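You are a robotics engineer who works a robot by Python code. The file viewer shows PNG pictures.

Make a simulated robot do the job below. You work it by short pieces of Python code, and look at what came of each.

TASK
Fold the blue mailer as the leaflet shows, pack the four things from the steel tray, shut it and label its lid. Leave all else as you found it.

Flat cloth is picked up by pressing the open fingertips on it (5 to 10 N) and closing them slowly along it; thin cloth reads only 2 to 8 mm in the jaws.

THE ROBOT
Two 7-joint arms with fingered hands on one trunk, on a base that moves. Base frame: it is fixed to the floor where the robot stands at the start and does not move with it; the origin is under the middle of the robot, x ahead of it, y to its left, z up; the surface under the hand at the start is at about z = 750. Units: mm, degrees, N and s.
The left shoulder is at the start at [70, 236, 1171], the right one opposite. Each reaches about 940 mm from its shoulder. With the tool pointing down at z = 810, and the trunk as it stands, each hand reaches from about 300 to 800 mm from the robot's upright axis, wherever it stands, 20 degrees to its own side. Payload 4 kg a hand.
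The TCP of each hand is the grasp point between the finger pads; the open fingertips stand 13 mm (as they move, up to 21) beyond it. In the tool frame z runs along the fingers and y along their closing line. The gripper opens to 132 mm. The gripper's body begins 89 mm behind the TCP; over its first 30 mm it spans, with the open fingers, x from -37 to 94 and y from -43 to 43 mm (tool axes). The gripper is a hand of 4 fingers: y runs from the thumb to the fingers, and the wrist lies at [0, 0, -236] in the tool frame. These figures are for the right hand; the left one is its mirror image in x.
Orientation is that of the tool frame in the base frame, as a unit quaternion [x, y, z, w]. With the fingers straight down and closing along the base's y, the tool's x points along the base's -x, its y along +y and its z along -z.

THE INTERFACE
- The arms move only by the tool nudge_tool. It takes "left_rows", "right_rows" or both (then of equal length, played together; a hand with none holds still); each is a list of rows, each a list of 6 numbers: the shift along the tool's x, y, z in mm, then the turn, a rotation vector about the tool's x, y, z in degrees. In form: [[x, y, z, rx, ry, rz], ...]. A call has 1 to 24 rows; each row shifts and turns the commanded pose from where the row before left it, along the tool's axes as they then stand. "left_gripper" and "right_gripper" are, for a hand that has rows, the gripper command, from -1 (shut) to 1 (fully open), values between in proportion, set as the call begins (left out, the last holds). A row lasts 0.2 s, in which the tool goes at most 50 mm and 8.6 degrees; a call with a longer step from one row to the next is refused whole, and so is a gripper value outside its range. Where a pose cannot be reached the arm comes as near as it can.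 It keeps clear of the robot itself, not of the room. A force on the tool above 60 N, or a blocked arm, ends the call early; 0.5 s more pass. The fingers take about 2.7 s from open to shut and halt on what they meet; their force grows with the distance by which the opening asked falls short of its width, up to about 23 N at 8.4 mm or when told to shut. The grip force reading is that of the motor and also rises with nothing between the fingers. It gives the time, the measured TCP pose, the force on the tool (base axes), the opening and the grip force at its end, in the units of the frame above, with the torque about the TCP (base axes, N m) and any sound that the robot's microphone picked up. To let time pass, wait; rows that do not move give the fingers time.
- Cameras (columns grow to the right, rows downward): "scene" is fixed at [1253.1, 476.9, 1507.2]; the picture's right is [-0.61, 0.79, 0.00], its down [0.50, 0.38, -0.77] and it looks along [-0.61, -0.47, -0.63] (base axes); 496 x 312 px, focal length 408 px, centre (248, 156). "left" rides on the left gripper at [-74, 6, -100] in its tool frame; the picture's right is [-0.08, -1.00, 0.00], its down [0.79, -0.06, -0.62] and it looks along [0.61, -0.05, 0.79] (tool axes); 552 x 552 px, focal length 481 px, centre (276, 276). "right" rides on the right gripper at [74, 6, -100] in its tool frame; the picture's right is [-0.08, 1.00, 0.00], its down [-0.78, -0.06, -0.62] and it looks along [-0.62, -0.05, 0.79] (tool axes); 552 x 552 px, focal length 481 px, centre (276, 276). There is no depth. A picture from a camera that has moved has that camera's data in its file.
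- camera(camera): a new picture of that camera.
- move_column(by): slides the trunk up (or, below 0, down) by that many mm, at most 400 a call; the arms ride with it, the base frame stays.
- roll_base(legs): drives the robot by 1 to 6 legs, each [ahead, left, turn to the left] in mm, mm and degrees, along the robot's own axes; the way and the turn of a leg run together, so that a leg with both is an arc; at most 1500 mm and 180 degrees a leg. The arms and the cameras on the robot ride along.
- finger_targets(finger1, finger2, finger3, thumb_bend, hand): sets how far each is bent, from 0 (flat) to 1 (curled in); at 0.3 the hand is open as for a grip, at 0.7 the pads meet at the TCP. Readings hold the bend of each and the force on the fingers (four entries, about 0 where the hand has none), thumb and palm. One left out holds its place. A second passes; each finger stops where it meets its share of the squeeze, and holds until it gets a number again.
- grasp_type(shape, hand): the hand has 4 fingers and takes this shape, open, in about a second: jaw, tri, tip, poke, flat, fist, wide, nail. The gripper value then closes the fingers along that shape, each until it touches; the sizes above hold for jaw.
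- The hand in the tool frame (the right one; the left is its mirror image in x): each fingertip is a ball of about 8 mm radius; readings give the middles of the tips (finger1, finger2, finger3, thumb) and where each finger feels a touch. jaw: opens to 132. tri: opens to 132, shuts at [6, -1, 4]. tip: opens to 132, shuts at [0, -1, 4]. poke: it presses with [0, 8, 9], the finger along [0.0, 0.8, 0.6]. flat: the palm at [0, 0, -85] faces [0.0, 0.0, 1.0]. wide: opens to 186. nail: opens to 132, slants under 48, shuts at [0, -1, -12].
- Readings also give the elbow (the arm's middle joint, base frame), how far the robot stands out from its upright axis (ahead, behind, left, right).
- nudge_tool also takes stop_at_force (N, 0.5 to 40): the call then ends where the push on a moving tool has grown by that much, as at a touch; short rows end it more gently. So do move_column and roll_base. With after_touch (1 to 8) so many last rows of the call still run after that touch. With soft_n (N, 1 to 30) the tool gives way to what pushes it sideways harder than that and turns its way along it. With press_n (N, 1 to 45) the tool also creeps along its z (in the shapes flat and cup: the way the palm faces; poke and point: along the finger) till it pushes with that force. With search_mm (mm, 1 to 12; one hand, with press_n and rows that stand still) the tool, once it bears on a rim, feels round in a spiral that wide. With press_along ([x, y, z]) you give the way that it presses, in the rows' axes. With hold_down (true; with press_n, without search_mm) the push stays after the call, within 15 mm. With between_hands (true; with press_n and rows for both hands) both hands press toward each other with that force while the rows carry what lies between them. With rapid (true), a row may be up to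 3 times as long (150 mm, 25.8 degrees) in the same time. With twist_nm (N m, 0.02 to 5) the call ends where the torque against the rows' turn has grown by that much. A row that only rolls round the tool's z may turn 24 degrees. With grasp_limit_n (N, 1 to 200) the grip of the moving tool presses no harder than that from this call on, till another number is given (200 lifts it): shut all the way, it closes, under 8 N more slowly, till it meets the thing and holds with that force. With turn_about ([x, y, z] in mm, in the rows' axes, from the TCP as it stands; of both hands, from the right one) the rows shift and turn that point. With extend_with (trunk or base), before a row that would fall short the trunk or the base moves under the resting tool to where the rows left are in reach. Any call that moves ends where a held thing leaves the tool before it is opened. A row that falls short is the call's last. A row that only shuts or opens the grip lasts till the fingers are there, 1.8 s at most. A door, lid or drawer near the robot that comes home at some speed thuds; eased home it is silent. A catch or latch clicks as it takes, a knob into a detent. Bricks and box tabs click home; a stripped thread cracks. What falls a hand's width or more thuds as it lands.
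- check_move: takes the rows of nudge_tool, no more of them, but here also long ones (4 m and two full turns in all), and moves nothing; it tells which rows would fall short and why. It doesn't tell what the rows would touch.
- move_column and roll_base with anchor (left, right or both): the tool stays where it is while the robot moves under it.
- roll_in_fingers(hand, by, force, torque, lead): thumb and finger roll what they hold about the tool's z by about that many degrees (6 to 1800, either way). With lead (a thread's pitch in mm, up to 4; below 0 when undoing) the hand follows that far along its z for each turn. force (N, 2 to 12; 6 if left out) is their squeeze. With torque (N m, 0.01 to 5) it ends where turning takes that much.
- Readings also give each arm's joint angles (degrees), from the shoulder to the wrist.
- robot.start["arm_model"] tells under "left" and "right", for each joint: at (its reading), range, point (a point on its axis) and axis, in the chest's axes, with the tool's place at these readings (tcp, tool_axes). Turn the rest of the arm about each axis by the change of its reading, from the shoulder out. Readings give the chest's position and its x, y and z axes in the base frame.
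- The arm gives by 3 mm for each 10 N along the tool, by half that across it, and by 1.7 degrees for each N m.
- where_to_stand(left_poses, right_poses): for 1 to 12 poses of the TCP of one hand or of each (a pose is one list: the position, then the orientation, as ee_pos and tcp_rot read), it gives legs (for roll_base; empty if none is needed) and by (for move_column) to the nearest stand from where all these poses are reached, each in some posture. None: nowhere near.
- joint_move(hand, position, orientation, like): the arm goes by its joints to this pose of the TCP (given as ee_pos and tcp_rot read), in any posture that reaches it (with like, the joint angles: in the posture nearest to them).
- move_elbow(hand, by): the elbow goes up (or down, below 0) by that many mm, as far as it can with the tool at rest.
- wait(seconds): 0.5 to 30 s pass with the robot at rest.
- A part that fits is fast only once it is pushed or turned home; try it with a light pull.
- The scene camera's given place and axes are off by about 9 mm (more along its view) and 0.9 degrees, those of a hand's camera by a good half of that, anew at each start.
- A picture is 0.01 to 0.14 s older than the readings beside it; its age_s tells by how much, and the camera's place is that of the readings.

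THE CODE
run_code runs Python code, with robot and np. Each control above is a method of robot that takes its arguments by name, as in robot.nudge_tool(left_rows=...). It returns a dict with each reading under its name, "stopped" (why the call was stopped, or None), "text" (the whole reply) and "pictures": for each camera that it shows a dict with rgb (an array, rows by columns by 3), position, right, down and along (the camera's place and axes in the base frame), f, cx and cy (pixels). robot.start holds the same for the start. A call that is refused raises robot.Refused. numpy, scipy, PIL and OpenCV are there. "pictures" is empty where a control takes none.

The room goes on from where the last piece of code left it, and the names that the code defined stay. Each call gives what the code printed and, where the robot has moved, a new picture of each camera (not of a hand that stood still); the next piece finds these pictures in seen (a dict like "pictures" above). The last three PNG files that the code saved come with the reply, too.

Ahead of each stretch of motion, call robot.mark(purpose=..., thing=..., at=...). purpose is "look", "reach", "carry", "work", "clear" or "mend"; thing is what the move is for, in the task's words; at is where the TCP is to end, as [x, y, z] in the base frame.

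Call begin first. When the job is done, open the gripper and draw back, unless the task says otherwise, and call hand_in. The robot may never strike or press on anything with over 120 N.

Request:
begin()

```text
The code runs in /workdir/runs/start0.
clock: 0.0
left_ee_pos: [409.2, 34.3, 933.0]
left_tcp_rot: [0.0, 1.0, 0.001, -0.001]
left_contact_force: [0.2, -1.4, -0.2]
left_wrist_torque: [-0.03, -0.02, 0.0]
left_grip_width: 131.7
left_grasp_force: 0.0
left_shape: jaw
left_bend: [0.3, 0.3, 0.3, 0.3]
left_finger forces: [0.1, 0.0, 0.0, 0.0, 0.0, 0.1]
left_fingertips: [[-22.6, 74.2, 5.0], [-0.4, 74.8, 4.8], [22.6, 74.1, 4.8], [-1.4, -75.6, 3.8]]
left_joint angles: [106.9, 19.2, -94.1, 118.4, -83.7, 14.7, -80.5]
left_elbow: [389.5, 318.8, 1264.4]
right_ee_pos: [432.0, -466.2, 978.1]
right_tcp_rot: [0.001, 1.0, 0.001, 0.0]
right_contact_force: [0.5, -0.7, -0.2]
right_wrist_torque: [0.01, -0.01, -0.01]
right_grip_width: 131.8
right_grasp_force: 0.1
right_shape: jaw
right_bend: [0.3, 0.3, 0.3, 0.3]
right_finger forces: [0.0, 0.1, 0.0, 0.1, 0.1, 0.1]
right_fingertips: [[23.4, 73.9, 5.3], [-0.5, 74.2, 5.3], [-22.5, 74.2, 5.2], [0.2, -74.9, 3.9]]
right_joint angles: [-12.3, 133.6, -0.9, 113.1, -56.1, 32.1, 37.7]
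right_elbow: [153.0, -483.7, 1397.7]
trunk travel left (down, up): [-650.0, 290.0]
robot x, y, heading: [-0.6, -2.6, -0.2]
stands out: [510.0, 288.0, 379.0, 569.0]
chest position: [2.7, -1.3, 1171.0]
chest axes: [[1.0, 0.0, -0.003], [0.0, 1.0, 0.0013], [0.003, -0.0013, 1.0]]
at 0 s; pictures: scene, right, left
```

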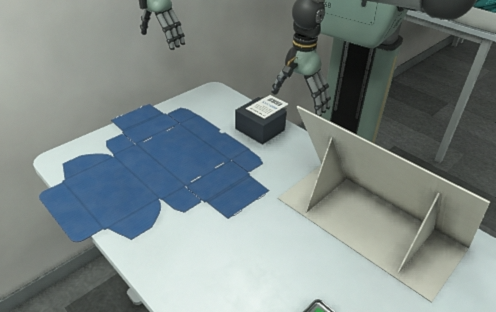

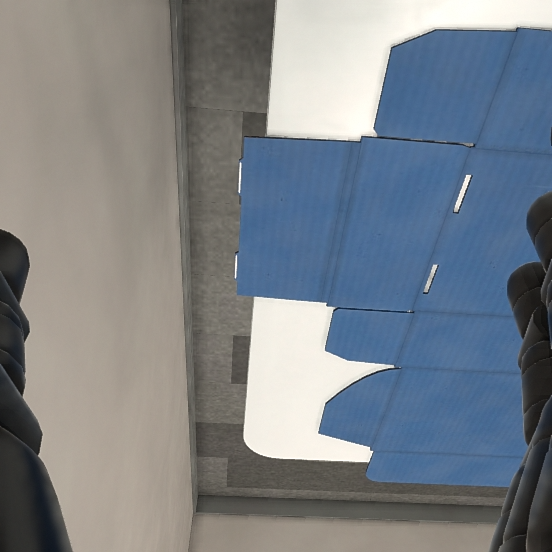

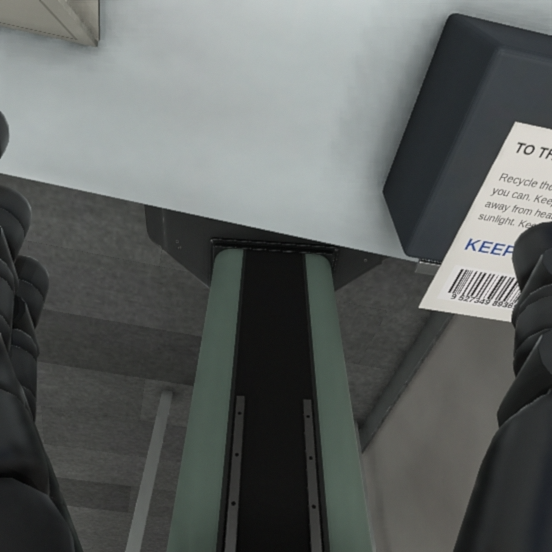

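```python
import numpy as np, cv2, json
from PIL import Image
from scipy.spatial.transform import Rotation as Rot
S=robot.start
print(S.keys())
for k,v in S['pictures'].items():
    print(k,{a:b for a,b in v.items() if a!='rgb'})
print(S['arm_model'])
def save(pic,name,scale=3,crop=None):
    im=pic['rgb'] if isinstance(pic,dict) else pic
    if crop: im=im[crop[1]:crop[3],crop[0]:crop[2]]
    im=cv2.resize(np.ascontiguousarray(im),None,fx=scale,fy=scale,interpolation=cv2.INTER_CUBIC)
    Image.fromarray(im).save(name)
save(S['pictures']['scene'],'scene.png',3)
save(S['pictures']['right'],'right.png',2)
save(S['pictures']['left'],'left.png',2)
import os; print(os.getcwd(), os.listdir('.'))
```

```text
dict_keys(['stopped', 'text', 'clock', 'left_ee_pos', 'left_tcp_rot', 'left_contact_force', 'left_wrist_torque', 'left_grip_width', 'left_grasp_force', 'left_shape', 'left_bend', 'left_finger forces', 'left_fingertips', 'left_joint angles', 'left_elbow', 'right_ee_pos', 'right_tcp_rot', 'right_contact_force', 'right_wrist_torque', 'right_grip_width', 'right_grasp_force', 'right_shape', 'right_bend', 'right_finger forces', 'right_fingertips', 'right_joint angles', 'right_elbow', 'trunk travel left (down, up)', 'robot x, y, heading', 'stands out', 'chest position', 'chest axes', 'pictures', 'arm_model'])
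scene {'position': array([1253.1,  476.9, 1507.2]), 'right': array([-0.6076,  0.7943,  0.    ]), 'down': array([ 0.5029,  0.3847, -0.774 ]), 'along': array([-0.6148, -0.4703, -0.6332]), 'f': 407.9, 'cx': 248.0, 'cy': 156.0, 'age_s': 0.033}
right {'position': array([ 358.5, -461.8, 1077.4]), 'right': array([0.0775, 0.997 , 0.0026]), 'down': array([ 0.7854, -0.0626,  0.6158]), 'along': array([ 0.6141, -0.0456, -0.7879]), 'f': 480.9, 'cx': 276.0, 'cy': 276.0, 'age_s': 0.032}
left {'position': array([ 482.2,   40.5, 1032.2]), 'right': array([ 0.0773, -0.997 ,  0.    ]), 'down': array([-0.7843, -0.0608,  0.6174]), 'along': array([-0.6155, -0.0477, -0.7867]), 'f': 480.9, 'cx': 276.0, 'cy': 276.0, 'age_s': 0.031}
{'left': {'at': [106.93, 19.16, -94.05, 118.4, -83.68, 14.66, -80.5], 'range': [[-66.0, 170.0], [-23.0, 147.0], [-147.0, 147.0], [2.0, 144.0], [-84.0, 84.0], [-115.0, 115.0], [-172.0, 172.0]], 'point': [[66.4, 163.8, 0.3], [66.4, 237.1, 0.2], [160.5, 271.3, 29.1], [390.5, 321.6, 97.5], [382.3, 40.6, 76.0], [402.3, 37.2, 0.2], [402.6, 37.1, -54.8]], 'axis': [[0.0, -1.0, 0.0013], [-0.2941, 0.0013, 0.9558], [-0.9028, -0.3286, -0.2774], [0.2712, 0.0655, -0.9603], [-0.9529, 0.1592, -0.2582], [0.165, 0.9863, -0.0008], [-0.0051, 0.0016, 1.0]], 'slides': [False, False, False, False, False, False, False], 'tcp': [403.5, 36.8, -236.2], 'tool_axes': [[-1.0, -0.0001, -0.0051], [-0.0001, 1.0, -0.0016], [0.0051, -0.0016, -1.0]]}, 'right': {'at': [-12.3, 133.62, -0.91, 113.12, -56.11, 32.06, 37.74], 'range': [[-66.0, 170.0], [-23.0, 147.0], [-147.0, 147.0], [2.0, 144.0], [-84.0, 84.0], [-115.0, 115.0], [-172.0, 172.0]], 'point': [[66.4, -160.7, 0.7], [66.4, -234.0, 0.8], [81.5, -309.3, 71.2], [147.4, -485.5, 228.5], [398.9, -429.8, 113.9], [424.8, -462.9, 47.6], [425.0, -462.9, -7.4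]], 'axis': [[0.0, -1.0, 0.0013], [-0.9777, 0.0003, 0.2101], [0.145, -0.723, 0.6754], [0.1676, 0.6907, 0.7034], [0.5162, -0.6694, 0.5343], [0.7907, 0.6122, 0.0032], [0.0051, -0.0014, -1.0]], 'slides': [False, False, False, False, False, False, False], 'tcp': [426.0, -463.2, -188.8], 'tool_axes': [[-1.0, -0.0003, -0.0051], [-0.0003, 1.0, -0.0014], [0.0051, -0.0014, -1.0]]}}
/workdir/runs/start0 ['now.json', '.link', '.new', '.mark', 'scene.png', '.shown', 'printed.txt', 'left.png', 'pics', 'right.png']
at 0 s; pictures: scene.png, right.png, left.png
```

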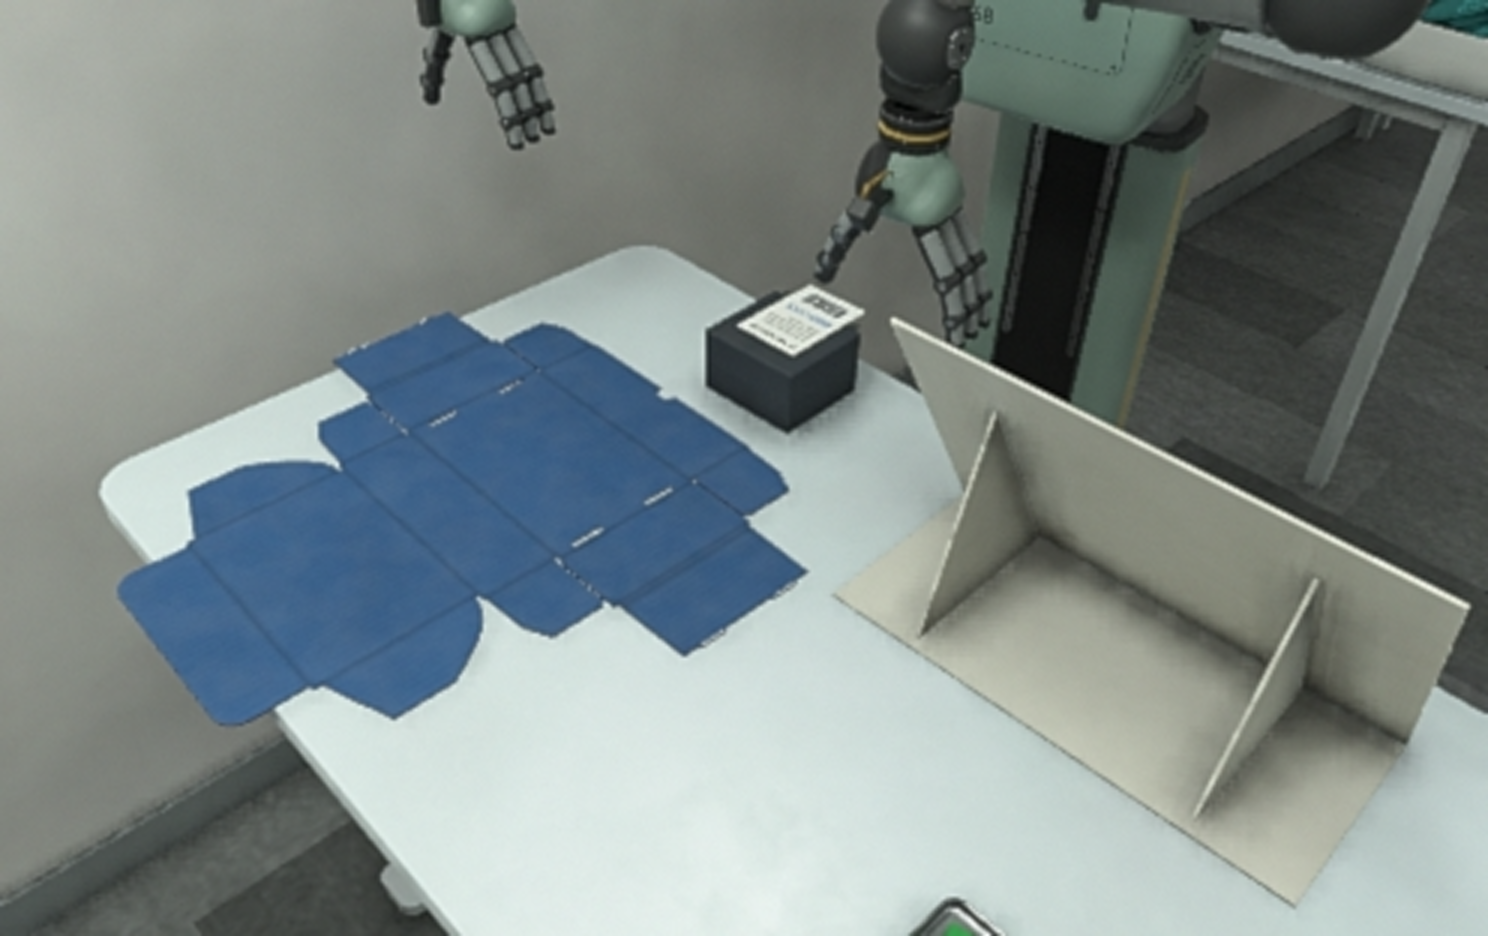

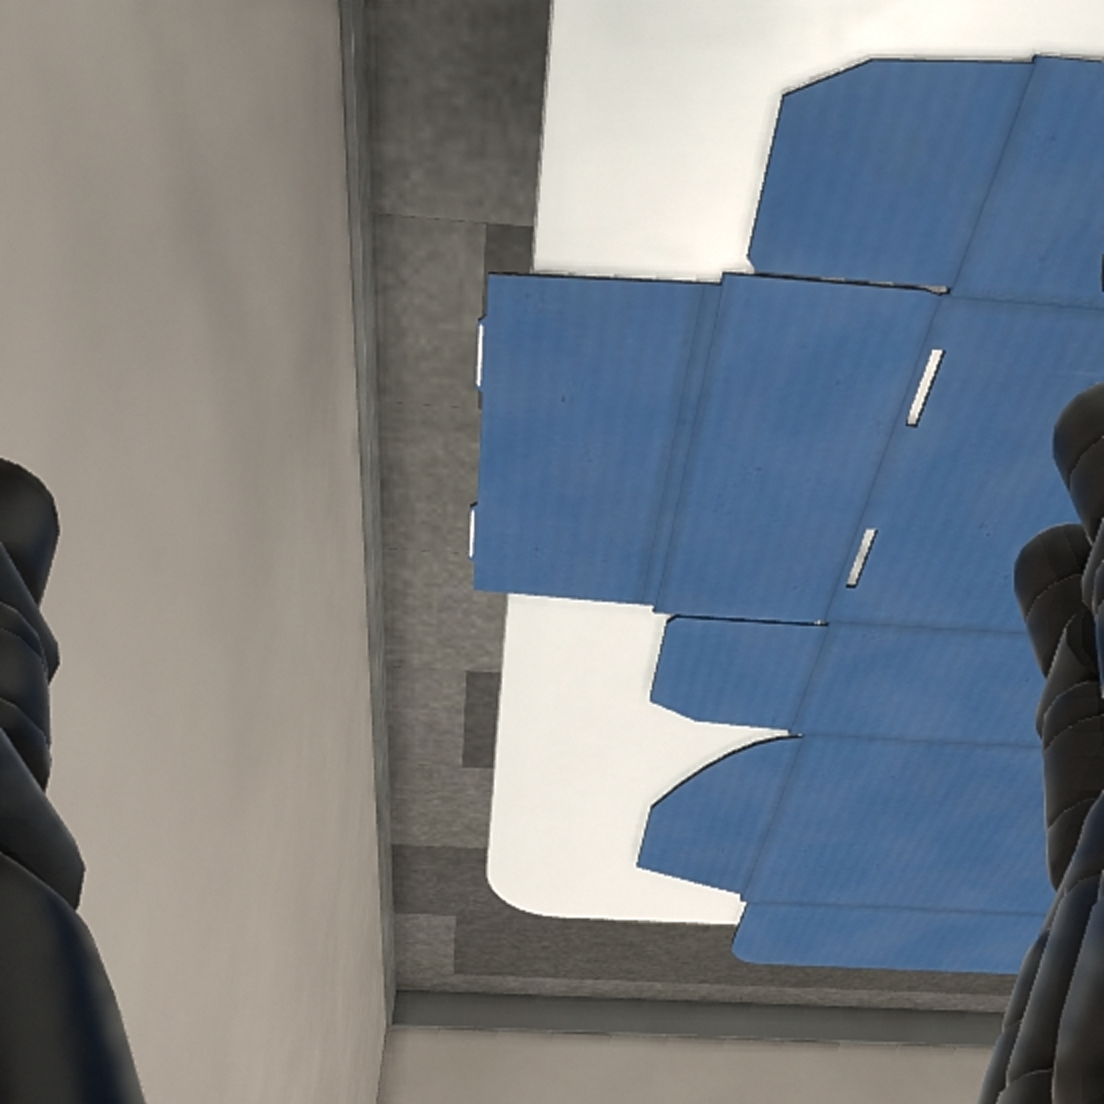

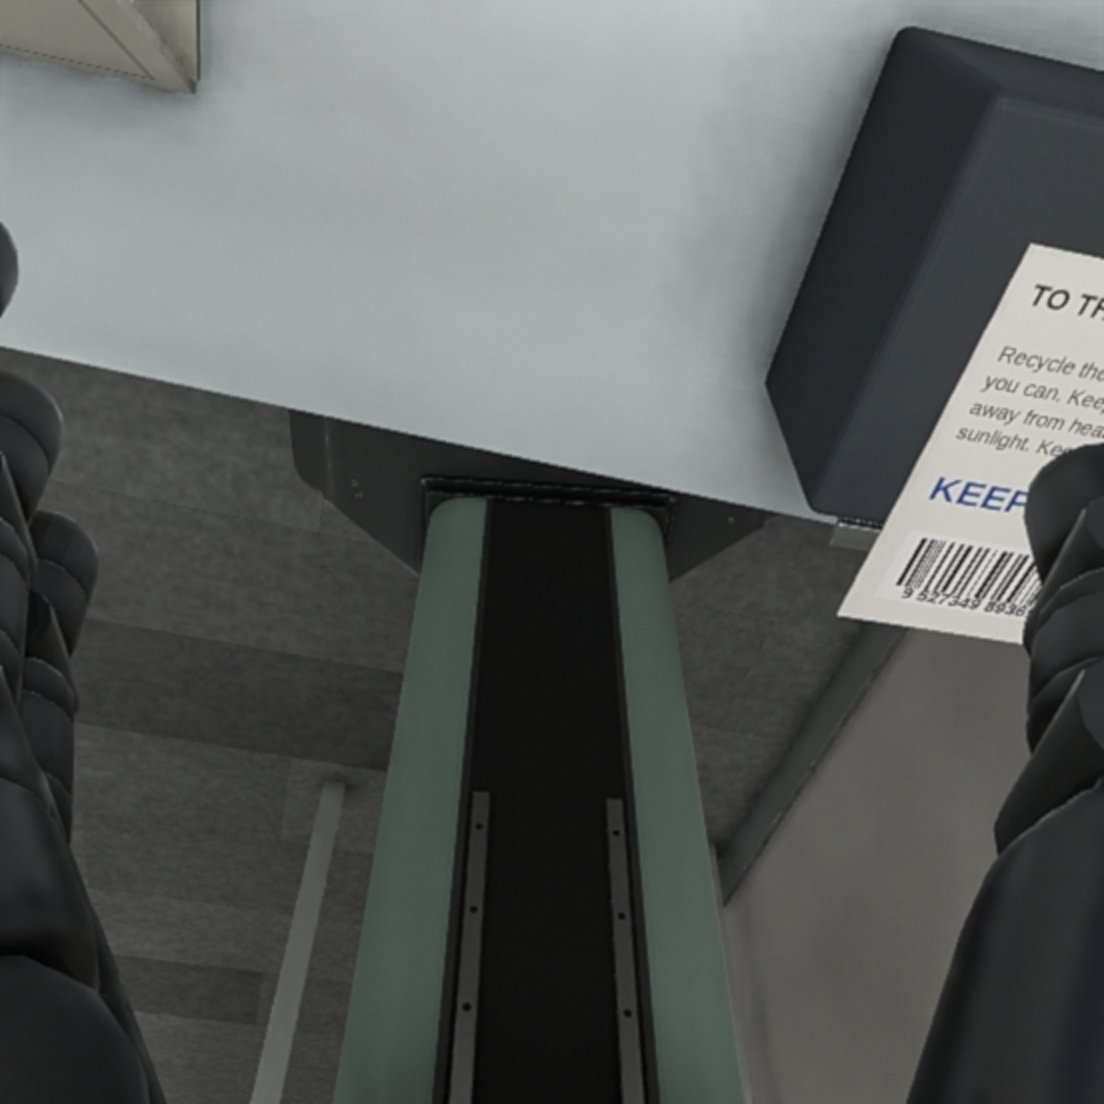

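```python
def ray(p,u,v):
    d=p['along']+p['right']*(u-p['cx'])/p['f']+p['down']*(v-p['cy'])/p['f']
    return d/np.linalg.norm(d)
def bp(p,u,v,z=750):
    d=ray(p,u,v); t=(z-p['position'][2])/d[2]
    return p['position']+t*d
def proj(p,X):
    X=np.asarray(X,float)-p['position']
    z=X@p['along']
    return np.stack([p['cx']+p['f']*(X@p['right'])/z, p['cy']+p['f']*(X@p['down'])/z],-1)
def topview(p,x0,x1,y0,y1,z=750,s=1.0,grid=100):
    # image: up = +x, left = +y
    xs=np.arange(x1,x0,-1/s); ys=np.arange(y1,y0,-1/s)
    Y,X=np.meshgrid(ys,xs)
    P=np.stack([X,Y,np.full_like(X,z)],-1)
    uv=proj(p,P).astype(np.float32)-0.5
    dep=(P-p['position'])@p['along']
    uv[dep<=0]=-10
    im=cv2.remap(np.ascontiguousarray(p['rgb']),uv[...,0],uv[...,1],cv2.INTER_CUBIC)
    if grid:
        for x in range(int(np.ceil(x0/grid))*grid,int(x1),grid):
            r=int((x1-x)*s); cv2.line(im,(0,r),(im.shape[1],r),(255,255,0),1); cv2.putText(im,str(x),(2,r-2),0,0.45,(255,0,0),1)
        for y in range(int(np.ceil(y0/grid))*grid,int(y1),grid):
            c=int((y1-y)*s); cv2.line(im,(c,0),(c,im.shape[0]),(255,255,0),1); cv2.putText(im,str(y),(c+2,12),0,0.45,(255,0,0),1)
    return im
P0=S['pictures']
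Image.fromarray(topview(P0['scene'],100,1200,-700,800,s=0.9)).save('top_scene.png')
Image.fromarray(topview(P0['right'],200,1100,-700,0,s=1.2)).save('top_right.png')
Image.fromarray(topview(P0['left'],100,600,-300,300,s=1.5)).save('top_left.png')
```

```text
at 0 s; pictures: top_scene.png, top_right.png, top_left.png
```

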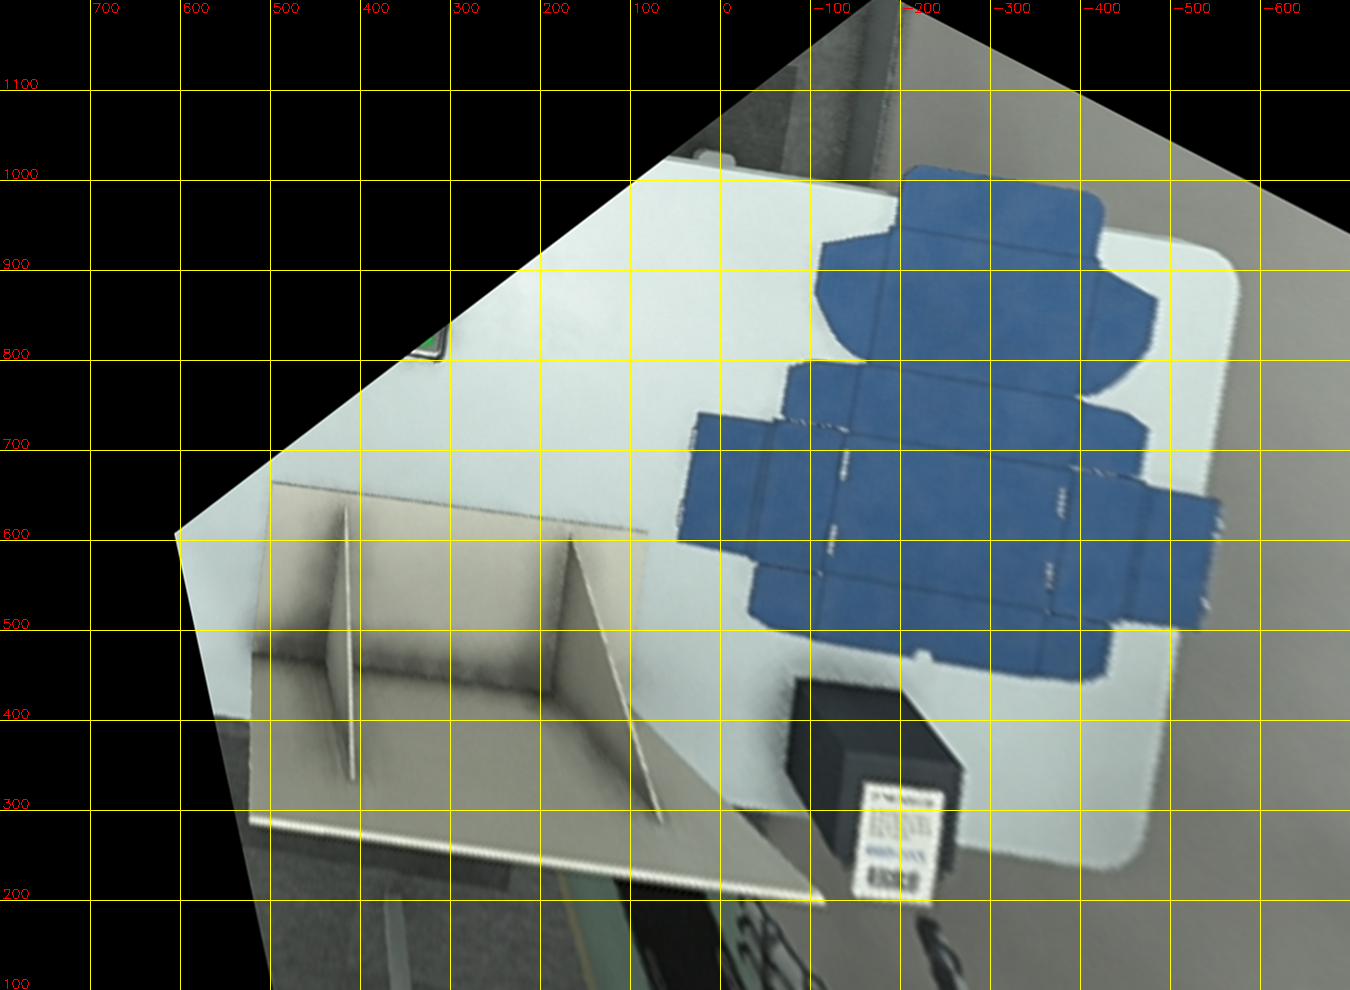

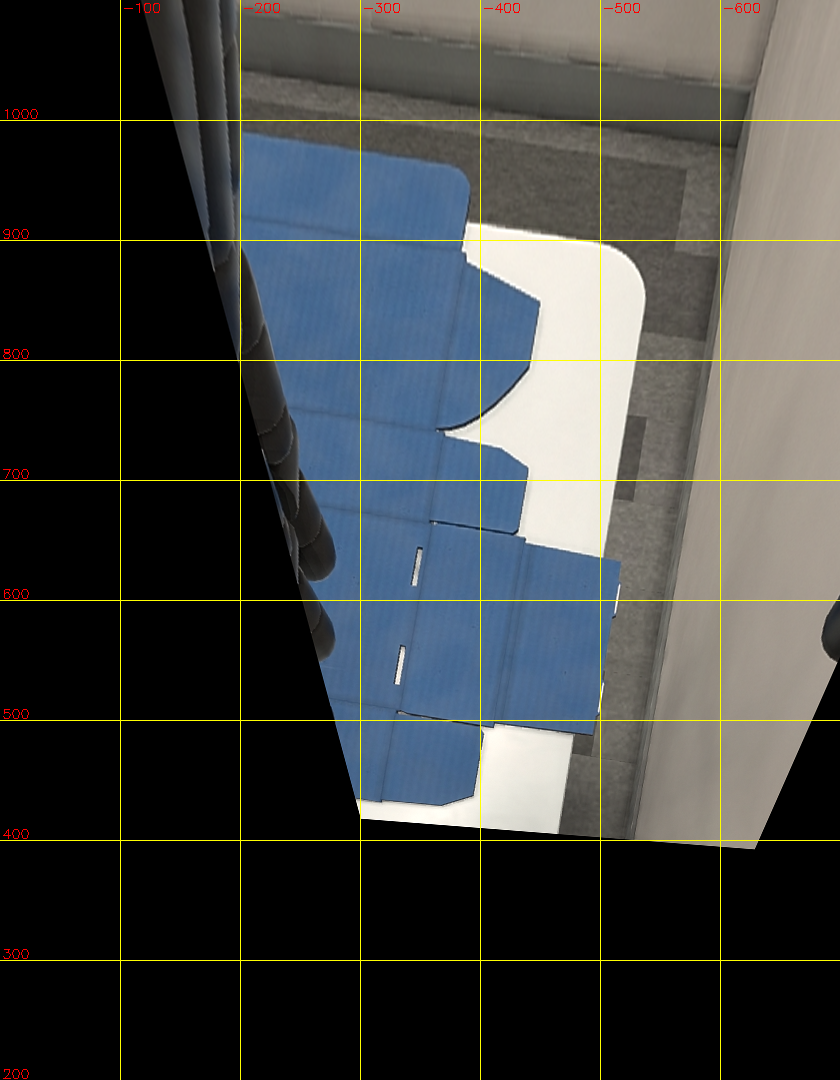

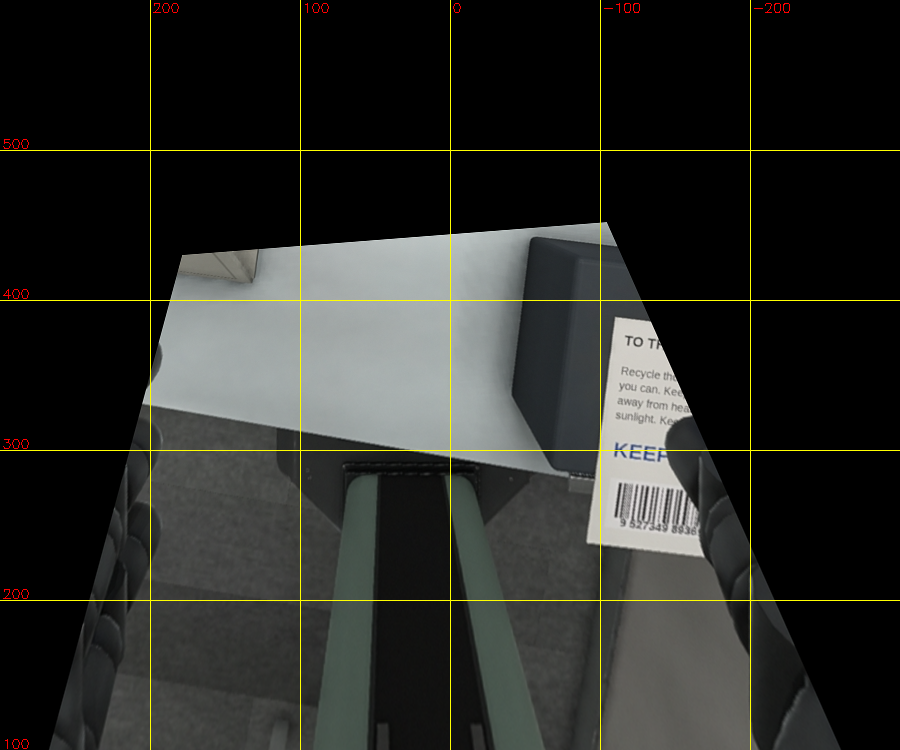

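```python
np.set_printoptions(precision=1,suppress=True,linewidth=160)
sc=P0['scene']
for n,uv in dict(b1=(835,596),b2=(1295,905),b3=(1405,743),blk1=(790,431),blk2=(707,385),blk3=(855,389)).items():
    print(n,bp(sc,uv[0]/3,uv[1]/3))
for z in (950,980,1000,1020):
    print(z,bp(sc,893/3,320/3,z),bp(sc,1468/3,605/3,z))
print('left cam', bp(P0['left'],195/2,93/2), bp(P0['left'],905/2,28/2), bp(P0['left'],767/2,383/2))
AM=S['arm_model']
def fk_chest(h,q,allpts=False):
    m=AM[h]; 
    R=np.eye(3); t=np.zeros(3); pts=[];axs=[]
    for i in range(7):
        a=np.array(m['axis'][i],float); a/=np.linalg.norm(a); p=np.array(m['point'][i],float)
        pts.append(R@p+t); axs.append(R@a)
        Ri=Rot.from_rotvec(a*np.radians(q[i]-m['at'][i])).as_matrix()
        t=R@(p-Ri@p)+t; R=R@Ri
    P=R@np.array(m['tcp'])+t; RT=R@np.array(m['tool_axes']).T
    return (P,RT,np.array(pts),np.array(axs)) if allpts else (P,RT)
def chest(r):
    return np.array(r['chest position']),np.array(r['chest axes']).T
for h in ('left','right'):
    c,Rc=chest(S); P,R=fk_chest(h,S[h+'_joint angles']); print(c+Rc@P, S[h+'_ee_pos'])
    P,R,pts,axs=fk_chest(h,np.zeros(7),True); print(P,R,pts,axs.round(2),sep='\n')
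print([m for m in dir(robot) if not m.startswith('_')])
```

```text
b1 [609.1  83.5 750. ]
b2 [663.1 497.5 750. ]
b3 [474.5 519.3 750. ]
blk1 [442.4 -84.5 750. ]
blk2 [ 430.9 -201.7  750. ]
blk3 [341.2 -72.4 750. ]
950 [479.   43.1 950. ] [542.5 510.  950. ]
980 [520.7  66.4 980. ] [580.8 508.2 980. ]
1000 [ 548.5   82.  1000. ] [ 606.3  507.  1000. ]
1020 [ 576.3   97.6 1020. ] [ 631.8  505.8 1020. ]
left cam [411.8 132.2 750. ] [442.  -55.1 750. ] [337.1 -41.4 750. ]
[405.3  36.4 933.2] [409.2, 34.3, 933.0]
[  69.3  235.9 -942.2]
[[-0.  1.  0.]
 [ 1.  0. -0.]
 [-0.  0. -1.]]
[[  66.4  163.8    0.3]
 [  66.4  237.1    0.2]
 [  66.7  236.9 -104. ]
 [  98.9  236.6 -347.1]
 [  68.4  236.2 -627.3]
 [  68.6  236.1 -705.8]
 [  68.8  236.1 -760.8]]
[[ 0. -1.  0.]
 [ 1.  0.  0.]
 [-0.  0.  1.]
 [-0. -1.  0.]
 [ 1.  0.  0.]
 [ 0. -1.  0.]
 [-0.  0.  1.]]
[ 428.2 -464.1  980.3] [432.0, -466.2, 978.1]
[  69.3 -235.4 -941.7]
[[-0.  1.  0.]
 [ 1.  0. -0.]
 [-0.  0. -1.]]
[[  66.4 -160.7    0.7]
 [  66.4 -234.     0.8]
 [  66.7 -234.2 -103.4]
 [  98.9 -234.5 -346.5]
 [  68.4 -234.9 -626.8]
 [  68.5 -235.  -705.3]
 [  68.8 -235.  -760.3]]
[[ 0. -1.  0.]
 [-1.  0. -0.]
 [ 0. -0. -1.]
 [-0. -1.  0.]
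 [-1.  0. -0.]
 [-0. -1.  0.]
 [ 0. -0. -1.]]
['Refused', 'start']
at 0 s; pictures: none, as the robot has not moved
```

```python
from scipy.optimize import least_squares
from scipy.spatial.transform import Slerp
last=dict(S)
def upd(r):
    for k,v in r.items():
        if k not in('pictures','text'): last[k]=v
    return r
def pose(h,r=None):
    r=r or last
    return np.array(r[h+'_ee_pos'],float),Rot.from_quat(r[h+'_tcp_rot']).as_matrix()
def fk(h,q,ch=None,allpts=False):
    c,Rc=ch or chest(last)
    o=fk_chest(h,q,True)
    if allpts: return c+Rc@o[0],Rc@o[1],o[2]@Rc.T+c,o[3]@Rc.T
    return c+Rc@o[0],Rc@o[1]
def rng(h): return np.array(AM[h]['range'],float)
def ik(h,p,R,q0,ch=None,w=0.02,margin=2,iters=60):
    lo,hi=rng(h).T; lo=lo+margin; hi=hi-margin
    q=np.clip(np.array(q0,float),lo,hi)
    for it in range(iters):
        P,RT,pts,axs=fk(h,q,ch,True)
        e=np.r_[p-P,200*Rot.from_matrix(R@RT.T).as_rotvec()]
        if np.linalg.norm(e)<0.3: break
        J=np.vstack([np.cross(axs,P-pts).T,200*axs.T])
        free=np.ones(7,bool)
        for _ in range(4):
            Jf=J*free
            dq=np.degrees(Jf.T@np.linalg.solve(Jf@Jf.T+100*np.eye(6),e))
            bad=((q<=lo+1e-6)&(dq<0))|((q>=hi-1e-6)&(dq>0))
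            if not (bad&free).any(): break
            free&=~bad
        m=np.abs(dq).max()
        if m>15: dq*=15/m
        q=np.clip(q+dq,lo,hi)
    return q,np.linalg.norm(e)
CAM={'left':dict(p=np.array([-74,6,-100.]),right=np.array([-0.08,-1,0]),down=np.array([0.79,-0.06,-0.62]),along=np.array([0.61,-0.05,0.79])),
     'right':dict(p=np.array([74,6,-100.]),right=np.array([-0.08,1,0]),down=np.array([-0.78,-0.06,-0.62]),along=np.array([-0.62,-0.05,0.79]))}
for h in CAM:
    p,R=pose(h,S); c=P0[h]
    CAM[h]=dict(p=R.T@(c['position']-p),right=R.T@c['right'],down=R.T@c['down'],along=R.T@c['along'])
def camat(h,p,R):
    c=CAM[h]; return dict(position=p+R@c['p'],right=R@c['right'],down=R@c['down'],along=R@c['along'],f=480.9,cx=276,cy=276)
board=np.array([[412,132,752],[468,548,752],[604,532,1000],[548,114,1000.]])
def area(uv): return 0.5*abs(np.dot(uv[:,0],np.roll(uv[:,1],1))-np.dot(uv[:,1],np.roll(uv[:,0],1)))
nb=np.cross(board[1]-board[0],board[3]-board[0]); nb/=np.linalg.norm(nb); nb=nb if nb[2]>0 else -nb
print(nb.round(3))
rs=np.random.RandomState(0); q0=np.array(S['left_joint angles']); res=[]
lo,hi=rng('left').T
def cost(q):
    P,R,pts,axs=fk('left',q,None,True); c=camat('left',P,R)
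    d=(board-c['position'])@c['along']
    if d.min()<50: return 1e3-d.min()
    uv=proj(c,board)
    out=np.maximum(0,np.abs(uv-276)-255).sum()
    # fingers hide the low corners
    out+=sum(max(0,min(v-190,abs(u-276)-205)) for u,v in uv)
    cl=((P-board[0])@nb)
    return out*0.05-np.sqrt(area(uv))/20+np.linalg.norm(q-q0)/25+max(0,130-cl)*0.1+max(0,230-pts[5][0])*0.05+np.maximum(0,lo+8-q).sum()+np.maximum(0,q-hi+8).sum()
from scipy.optimize import minimize
for i in range(10):
    q=np.clip(q0+rs.randn(7)*50,lo,hi)
    o=minimize(cost,q,method='Powell',options=dict(maxfev=1500))
    res.append((o.fun,o.x))
res.sort(key=lambda a:a[0])
for f,q in res[:6]:
    P,R=fk('left',q); c=camat('left',P,R)
    print(round(f,1),q,P,'z',R[:,2].round(2)*100,'y',R[:,1]*100,'cam',c['position'],proj(c,board).round().tolist())
```

```text
[-0.9  0.1  0.5]
-11.4 [ 140.6  118.2 -106.7  113.5  -79.5    0.5 -117.3] [ 443.8  564.7 1001. ] z [ 72. -13. -68.] y [-60.2  37.5 -70.5] cam [ 394.   646.9 1078.2] [[218.0, 470.0], [21.0, 136.0], [531.0, 65.0], [481.0, 504.0]]
-8.8 [ 162.   -15.  -138.   119.2  -76.    28.8  -11.3] [ 486.7  215.9 1144.3] z [ 40.  78. -48.] y [-91.3  30.4 -27.2] cam [ 436.1  180.6 1251.1] [[71.0, 529.0], [69.0, 121.0], [244.0, -60.0], [342.0, 531.0]]
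-8.0 [ 125.4   96.9  -58.6  130.8  -76.    20.2 -161.3] [ 431.8  359.3 1293.8] z [ 85. -36. -38.] y [43.9 88.5 15.8] cam [ 370.3  378.3 1399. ] [[480.0, 421.0], [162.0, 531.0], [53.0, 361.0], [481.0, 226.0]]
-6.6 [ 157.1   11.3 -108.1  113.9  -56.9   46.5 -158.7] [ 387.7  -19.6 1150.4] z [ 20.  -3. -98.] y [97.9  4.7 19.7] cam [ 377.2  -88.9 1251.9] [[307.0, 176.0], [232.0, 405.0], [71.0, 528.0], [71.0, 254.0]]
-4.9 [ 162.    59.2 -118.8  136.   -76.    14.6 -129.3] [ 468.9  256.2 1154.8] z [ 60.  -5. -80.] y [35.2 91.4 20. ] cam [ 464.5  238.3 1276.8] [[465.0, 275.0], [96.0, 333.0], [-137.0, 190.0], [531.0, 36.0]]
-2.1 [ 162.    83.4 -113.8  135.7  -76.     5.4 -142.8] [ 490.3  317.9 1191.9] z [ 78. -20. -59.] y [31.1 94.6  8.5] cam [ 454.6  325.7 1309.7] [[465.0, 399.0], [89.0, 454.0], [-65.0, 275.0], [543.0, 190.0]]
at 0 s; pictures: none, as the robot has not moved
```

```python
def rows_between(p0,R0,p1,R1,step=40,ang=7.0,n=None):
    rv=Rot.from_matrix(R0.T@R1).as_rotvec()
    if n is None: n=max(1,int(np.ceil(max(np.linalg.norm(p1-p0)/step,np.degrees(np.linalg.norm(rv))/ang)-1e-9)))
    return [(p0+(p1-p0)*(i+1)/n,R0@Rot.from_rotvec(rv*(i+1)/n).as_matrix()) for i in range(n)]
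def to_rows(p0,R0,poses):
    rows=[]
    for p,R in poses:
        rows.append([float(x) for x in np.r_[R0.T@(p-p0),np.degrees(Rot.from_matrix(R0.T@R).as_rotvec())]])
        p0,R0=p,R
    return rows
def path(p0,R0,wps,step=40,ang=7.0):
    out=[]
    for w in wps:
        p,R=np.array(w[0],float),(w[1] if w[1] is not None else R0)
        out+=rows_between(p0,R0,p,R,step,ang,w[2] if len(w)>2 else None); p0,R0=p,R
    return out
def Rzy(z,y):
    z=np.array(z,float); z/=np.linalg.norm(z); y=np.array(y,float); y=y-z*(y@z); y/=np.linalg.norm(y)
    return np.stack([np.cross(y,z),y,z],1)
Pst,Rst=pose('left')
def cost2(q):
    P,R=fk('left',q)
    return cost(q)+np.linalg.norm(P-Pst)/100
res2=[]
for f,q in res[:6]:
    o=minimize(cost2,q,method='Nelder-Mead',options=dict(maxfev=2500,adaptive=True)); res2.append((o.fun,o.x))
for f,q in res2:
    P,R=fk('left',q); c=camat('left',P,R)
    print(round(f,1),q,P,'z',R[:,2]*100,'y',R[:,1]*100,'cam',c['position'],proj(c,board).round().tolist())
    rows=to_rows(Pst,Rst,path(Pst,Rst,[(P,R)]))
    if len(rows)<=24: print(len(rows),robot.check_move(left_rows=rows)['text'])
```

```text
-10.6 [ 131.5  125.8  -98.3  124.7  -75.1    0.5 -109.3] [ 409.7  544.  1004.1] z [ 76.   -8.8 -64.4] y [-59.8  29.5 -74.5] cam [ 349.   623.8 1075.8] [[189.0, 462.0], [21.0, 78.0], [531.0, 21.0], [454.0, 491.0]]
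13 left hand would fall short: row 5, 6 (row 5: joint 4, 5 at its end (1 is at the shoulder); short by 10.0 mm and 2.0 degrees; another posture of the arm reaches the last pose; with extend_with the robot looks for a place from which the rows are in reach)
left fingertips at the last pose, as now bent (base frame): [[374.0, 588.0, 948.0], [368.0, 566.0, 944.0], [362.0, 544.0, 940.0], [457.0, 522.0, 1056.0]]
-7.0 [ 156.1  -15.  -130.1  136.   -76.    22.    20.6] [ 431.3  227.8 1070.1] z [ 46.7  75.3 -46.4] y [-86.1  26.8 -43.2] cam [ 364.8  198.4 1169.7] [[71.0, 526.0], [76.0, 54.0], [339.0, -132.0], [473.0, 531.0]]
15 every row is in reach
left fingertips at the last pose, as now bent (base frame): [[364.0, 267.0, 1052.0], [368.0, 253.0, 1035.0], [373.0, 239.0, 1017.0], [497.0, 212.0, 1100.0]]
-3.1 [ 125.3   96.8  -58.5  130.9  -76.    20.2 -161.4] [ 431.6  358.5 1293.3] z [ 85.3 -35.6 -38.2] y [44.  88.3 16.1] cam [ 370.1  377.2 1398.5] [[481.0, 420.0], [163.0, 531.0], [53.0, 361.0], [481.0, 225.0]]
13 left hand would fall short: row 6, 7, 8, 9, 10, 11 (row 6: joint 4, 5 at its end (1 is at the shoulder); short by 35.0 mm and 6.0 degrees; another posture of the arm reaches the last pose; with extend_with the robot looks for a place from which the rows are in reach)
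left fingertips at the last pose, as now bent (base frame): [[473.0, 417.0, 1323.0], [467.0, 424.0, 1302.0], [460.0, 431.0, 1281.0], [400.0, 292.0, 1278.0]]
-11.9 [ 145.3   30.4 -109.3  136.   -71.9   20.8 -164. ] [ 421.2  132.6 1061. ] z [ 35.2   6.6 -93.4] y [93.3  5.2 35.5] cam [ 397.5   53.8 1152.9] [[442.0, 22.0], [286.0, 357.0], [71.0, 478.0], [27.0, 21.0]]
13 every row is in reach
left fingertips at the last pose, as now bent (base frame): [[492.0, 115.0, 1081.0], [491.0, 138.0, 1082.0], [489.0, 161.0, 1083.0], [350.0, 130.0, 1029.0]]
-11.8 [ 161.7  -15.  -118.4  136.   -73.7   18.5  -55.5] [ 436.1  139.8 1082.7] z [ 65.5  56.2 -50.5] y [-24.8  79.1  55.9] cam [ 421.5   71.6 1184.3] [[481.0, 399.0], [158.0, 246.0], [21.0, 22.0], [524.0, 58.0]]
9 every row is in reach
left fingertips at the last pose, as now bent (base frame): [[436.0, 197.0, 1136.0], [420.0, 203.0, 1120.0], [403.0, 208.0, 1105.0], [456.0, 83.0, 1038.0]]
-1.1 [ 154.1   42.2 -115.8  135.9  -77.3    6.8 -112.6] [ 491.   216.1 1134.9] z [ 62.8  10.7 -77.1] y [23.5 91.8 31.9] cam [ 484.1  183.6 1253.7] [[481.0, 328.0], [107.0, 334.0], [-119.0, 190.0], [539.0, 104.0]]
8 every row is in reach
left fingertips at the last pose, as now bent (base frame): [[527.0, 277.0, 1166.0], [510.0, 286.0, 1154.0], [493.0, 295.0, 1141.0], [474.0, 148.0, 1107.0]]
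at 0 s; pictures: scene
```

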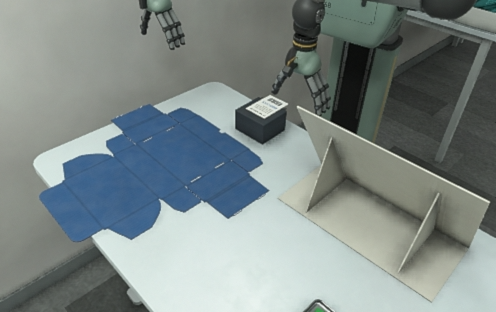

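```python
c0,Rc0=chest(S)
eu=(board[1]-board[0])/np.linalg.norm(board[1]-board[0]); ev=(board[3]-board[0])/np.linalg.norm(board[3]-board[0])
def view(q,dz):
    P,R,pts,axs=fk('left',q,(c0+[0,0,dz],Rc0),True); c=camat('left',P,R)
    uv=proj(c,board); a=proj(c,board+eu)-uv; b=proj(c,board+ev)-uv
    sv=np.array([np.linalg.svd(np.stack([a[i],b[i]]),compute_uv=False)[1] for i in range(4)])
    return P,R,pts,c,uv,sv
def cost3(x,dz):
    q=x; P,R,pts,c,uv,sv=view(q,dz)
    d=(board-c['position'])@c['along']
    if d.min()<50: return 1e3-d.min()
    out=np.maximum(0,np.abs(uv-276)-265).sum()+sum(max(0,min(v-200,abs(u-276)-210)) for u,v in uv)
    cl=((P-board[0])@nb)
    return out*0.05-sv.min()*25-sv.mean()*15+np.linalg.norm(q-q0)/30+np.linalg.norm(P-Pst-[0,0,dz])/150+max(0,130-cl)*0.1+max(0,200-pts[5][0])*0.05+np.maximum(0,lo+5-q).sum()+np.maximum(0,q-hi+5).sum()
import time
t=time.time(); R3=[]
for dz in (0,200):
    for f,q in res2:
        o=minimize(cost3,q,args=(dz,),method='Nelder-Mead',options=dict(maxfev=1800,adaptive=True))
        P,R,pts,c,uv,sv=view(o.x,dz); R3.append((dz,o.x))
        print(dz,round(o.fun,1),o.x,P,'z',R[:,2]*100,'y',R[:,1]*100,'cam',c['position'],sv*100,uv.round().tolist())
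print(time.time()-t)
```

```text
0 -21.7 [ 129.7  131.8  -94.9  131.8  -74.1    0.6 -100.6] [ 385.7  526.7 1005.8] z [ 78.6  -6.6 -61.5] y [-59.9  16.9 -78.3] cam [ 315.2  605.9 1068.7] [ 50.2 142.9 189.3  56.6] [[142.0, 445.0], [18.0, 11.0], [529.0, 11.0], [406.0, 480.0]]
0 -19.9 [ 165.   -12.1 -125.5  139.   -79.    28.8   18.1] [ 406.3  236.1 1124.1] z [ 46.1  78.3 -41.8] y [-84.7  24.7 -47.1] cam [ 335.8  201.4 1219.1] [ 84.1  51.4  79.7 169.3] [[66.0, 541.0], [85.0, 113.0], [320.0, -16.0], [412.0, 541.0]]
0 -16.1 [ 126.4  101.3  -55.2  139.   -73.9   17.7 -154.4] [ 409.8  351.9 1294.3] z [ 90.3 -29.8 -30.9] y [36.3 91.5 17.6] cam [ 339.1  367.7 1394.1] [53.3 55.5 87.8 83.1] [[486.0, 453.0], [155.0, 541.0], [59.0, 354.0], [486.0, 249.0]]
0 -18.1 [ 143.1   33.9 -110.5  139.   -71.7   14.9 -167. ] [ 427.2  145.7 1044.5] z [ 38.5   4.2 -92.2] y [92.3  0.7 38.6] cam [ 396.5   68.9 1136. ] [ 73.9  25.1  39.8 292.4] [[468.0, 12.0], [309.0, 372.0], [86.0, 500.0], [11.0, 11.0]]
0 -17.6 [ 160.2  -18.  -117.4  139.   -73.8   16.5  -49.1] [ 426.6  143.3 1064.7] z [ 67.5  55.6 -48.5] y [-25.1  79.1  55.8] cam [ 408.5   74.5 1165.4] [ 60.9  24.7  43.9 275.3] [[486.0, 398.0], [152.0, 247.0], [11.0, 11.0], [534.0, 12.0]]
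0 -11.1 [ 165.    40.7 -116.3  139.   -79.     6.9 -105. ] [ 479.2  225.2 1197.4] z [ 74.6  16.  -64.6] y [ 9.6 93.4 34.3] cam [ 453.7  192.1 1313.4] [ 41.7  28.7  58.4 119.5] [[486.0, 394.0], [139.0, 359.0], [-3.0, 200.0], [541.0, 192.0]]
200 -21.1 [ 118.9  141.6 -142.   115.3  -17.2    0.7 -132.6] [378.7 530.1 964.9] z [ 86.4  -2.9 -50.3] y [-50.1   4.7 -86.4] cam [ 293.3  606.  1011.3] [ 58.  174.6 165.7  56.2] [[96.0, 489.0], [11.0, 11.0], [541.0, 64.0], [377.0, 508.0]]
200 -17.0 [ 137.1  -15.2 -132.   139.   -79.    19.3   27.4] [ 384.2  254.5 1173.3] z [ 33.7  78.5 -52. ] y [-94.   24.7 -23.5] cam [ 340.6  219.5 1283.2] [ 61.9  42.2  75.5 144.3] [[202.0, 516.0], [191.0, 150.0], [385.0, 11.0], [484.0, 541.0]]
200 -10.8 [ 126.6  107.9  -61.4  139.   -69.    22.3 -167. ] [ 404.5  358.5 1460.5] z [ 86.5 -36.5 -34.4] y [46.  85.2 25.2] cam [ 336.1  372.8 1562.1] [41.7 42.8 62.8 60.9] [[485.0, 437.0], [233.0, 541.0], [150.0, 413.0], [460.0, 288.0]]
200 -13.4 [ 133.5   30.3 -107.6  139.   -68.1   21.5 -162.8] [ 367.4  113.5 1187.5] z [ 12.9   1.3 -99.2] y [99.2 -1.  12.9] cam [ 360.3   39.4 1285.8] [ 54.8  25.5  41.7 164.9] [[287.0, 11.0], [229.0, 311.0], [66.0, 431.0], [11.0, 32.0]]
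200 -13.1 [ 153.9  -15.1 -113.   139.   -69.8   19.9  -52.4] [ 386.4  117.  1209.5] z [ 55.9  49.5 -66.5] y [-6.8 82.7 55.8] cam [ 390.5   53.8 1315.3] [ 46.5  24.7  44.3 152.9] [[486.0, 253.0], [199.0, 184.0], [71.0, 11.0], [495.0, 11.0]]
200 -10.7 [ 145.4   42.5 -117.8  139.   -79.     7.1 -110.4] [ 461.7  236.5 1251.7] z [ 46.4  16.3 -87.1] y [26.1 91.4 31. ] cam [ 478.9  199.1 1367.9] [ 34.   24.6  55.1 106.2] [[486.0, 209.0], [168.0, 223.0], [11.0, 101.0], [541.0, 27.0]]
14.475678205490112
at 0 s; pictures: none, as the robot has not moved
```

```python
PICS=[]
def keep(r,tag=''):
    for k,v in r.get('pictures',{}).items():
        v=dict(v); v['cam']=k; v['tag']=tag; v['clock']=r.get('clock'); PICS.append(v)
def brief(r,hands=('left','right')):
    s='t=%.1f stopped=%s'%(r.get('clock',0),r.get('stopped'))
    for h in hands:
        if h+'_ee_pos' in r: s+='\n %s p=%s F=%s w=%s ff=%s q=%s'%(h[0].upper(),r[h+'_ee_pos'],r.get(h+'_contact_force'),r.get(h+'_grip_width'),r.get(h+'_finger forces'),np.round(r.get(h+'_joint angles')).astype(int).tolist())
    known=set(S.keys())
    for ln in r['text'].split('\n'):
        k=ln.split(':')[0]
        if k not in known and not ln.startswith('at ') and ln.strip(): s+='\n  | '+ln
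    print(s)
keep(S,'start')
Pa,Ra=fk('left',R3[4][1]); Pb,Rb=fk('left',R3[1][1])
Pa=Pa+[-5,0,15]; Pb=Pb+[5,0,5]
pa=path(Pst,Rst,[(Pa,Ra)],45,8); pb=path(Pa,Ra,[(Pb,Rb)],45,8)
print(len(pa),len(pb))
ck=robot.check_move(left_rows=to_rows(Pst,Rst,pa+pb))['text']; print(ck)
if 'every row is in reach' in ck:
    robot.mark(purpose='look',thing='leaflet',at=Pb.tolist())
    r=upd(robot.nudge_tool(left_rows=to_rows(Pst,Rst,pa))); keep(r,'leafA'); brief(r); A=r['pictures']['left']
    r=upd(robot.nudge_tool(left_rows=to_rows(Pa,Ra,pb))); keep(r,'leafB'); brief(r); B=r['pictures']['left']
    save(A,'a.png',2); save(B,'b.png',2)
    print(r['text'])
```

```text
8 11
every row is in reach
left fingertips at the last pose, as now bent (base frame): [[343.0, 273.0, 1109.0], [349.0, 260.0, 1091.0], [356.0, 247.0, 1073.0], [476.0, 222.0, 1162.0]]
t=2.8 stopped=None
 L p=[420.8, 142.5, 1078.0] F=[-0.1, 0.3, -0.6] w=131.7 ff=[0.1, 0.0, 0.0, 0.0, 0.0, 0.1] q=[155, -13, -111, 140, -84, 18, -50]
 R p=[432.2, -466.1, 978.4] F=[0.4, 0.7, 0.0] w=131.8 ff=[0.1, 0.0, 0.0, 0.0, 0.0, 0.1] q=[-12, 134, -1, 113, -56, 32, 38]
  | left joints allow a turn about the tool's z of: [120.0, -220.0]
Traceback (most recent call last):
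  File "code7", line 23, in <module>
    r=upd(robot.nudge_tool(left_rows=to_rows(Pst,Rst,pa))); keep(r,'leafA'); brief(r); A=r['pictures']['left']
                                                                                         ~~~~~~~~~~~~~^^^^^^^^
KeyError: 'left'
at 3 s; pictures: scene, left
```

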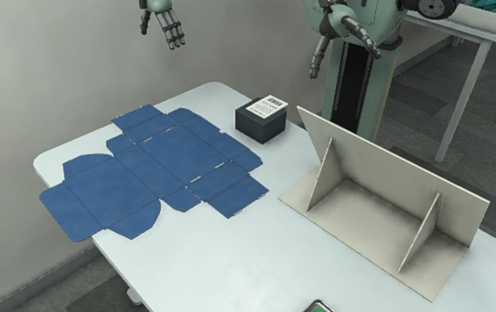

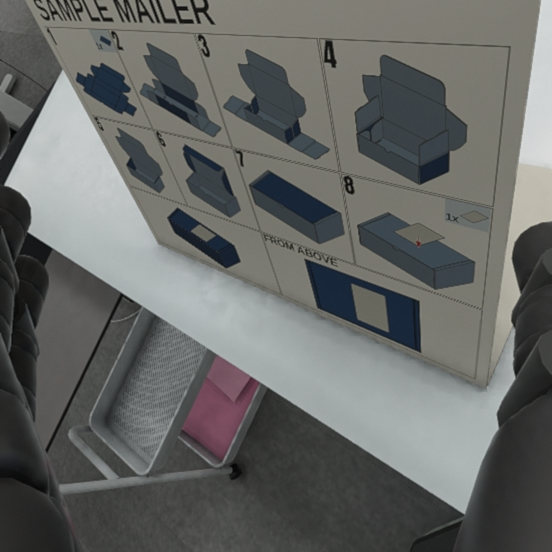

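```python
def shot(cam,tag='',n=1):
    ims=[]
    for i in range(n):
        r=robot.camera(camera=cam); p=dict(r['pictures'][cam]); ims.append(p['rgb'].astype(float))
    p['rgb']=np.mean(ims,0).round().astype(np.uint8); p['cam']=cam; p['tag']=tag; PICS.append(p); return p
A=shot('left','leafA',4)
src=np.float32([[47,27],[510,45],[478,378],[163,242]])
W,H=1500,950
dst=np.float32([[60,130],[W-60,130],[W-60,H-40],[60,H-40]])
M=cv2.getPerspectiveTransform(src,dst)
im=cv2.warpPerspective(A['rgb'],M,(W,H),flags=cv2.INTER_CUBIC)
im=np.clip((im/255.)**0.75*330,0,255).astype(np.uint8)
Image.fromarray(im).save('leaf.png')
```

```text
at 3 s; pictures: leaf.png
```

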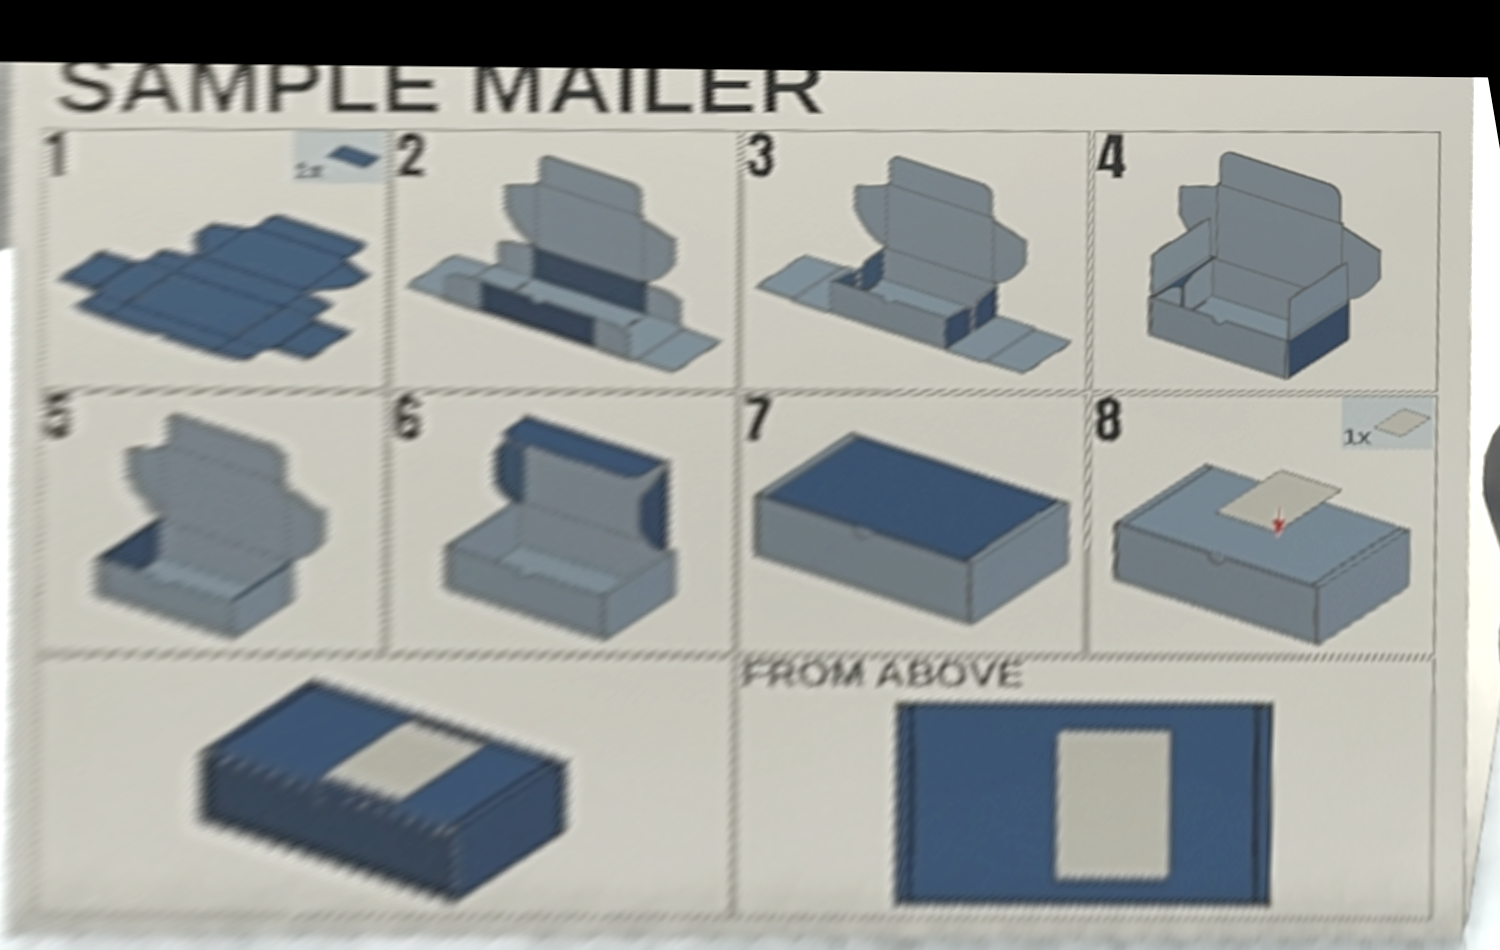

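```python
Rr=shot('right','blank0',4); Sc=shot('scene','blank0',6)
save(Rr,'r1.png',5,(340,10,552,230)); save(Rr,'r2.png',5,(220,240,480,490)); save(Sc,'s1.png',6,(30,85,300,250))
```

```text
at 3 s; pictures: r1.png, r2.png, s1.png
```

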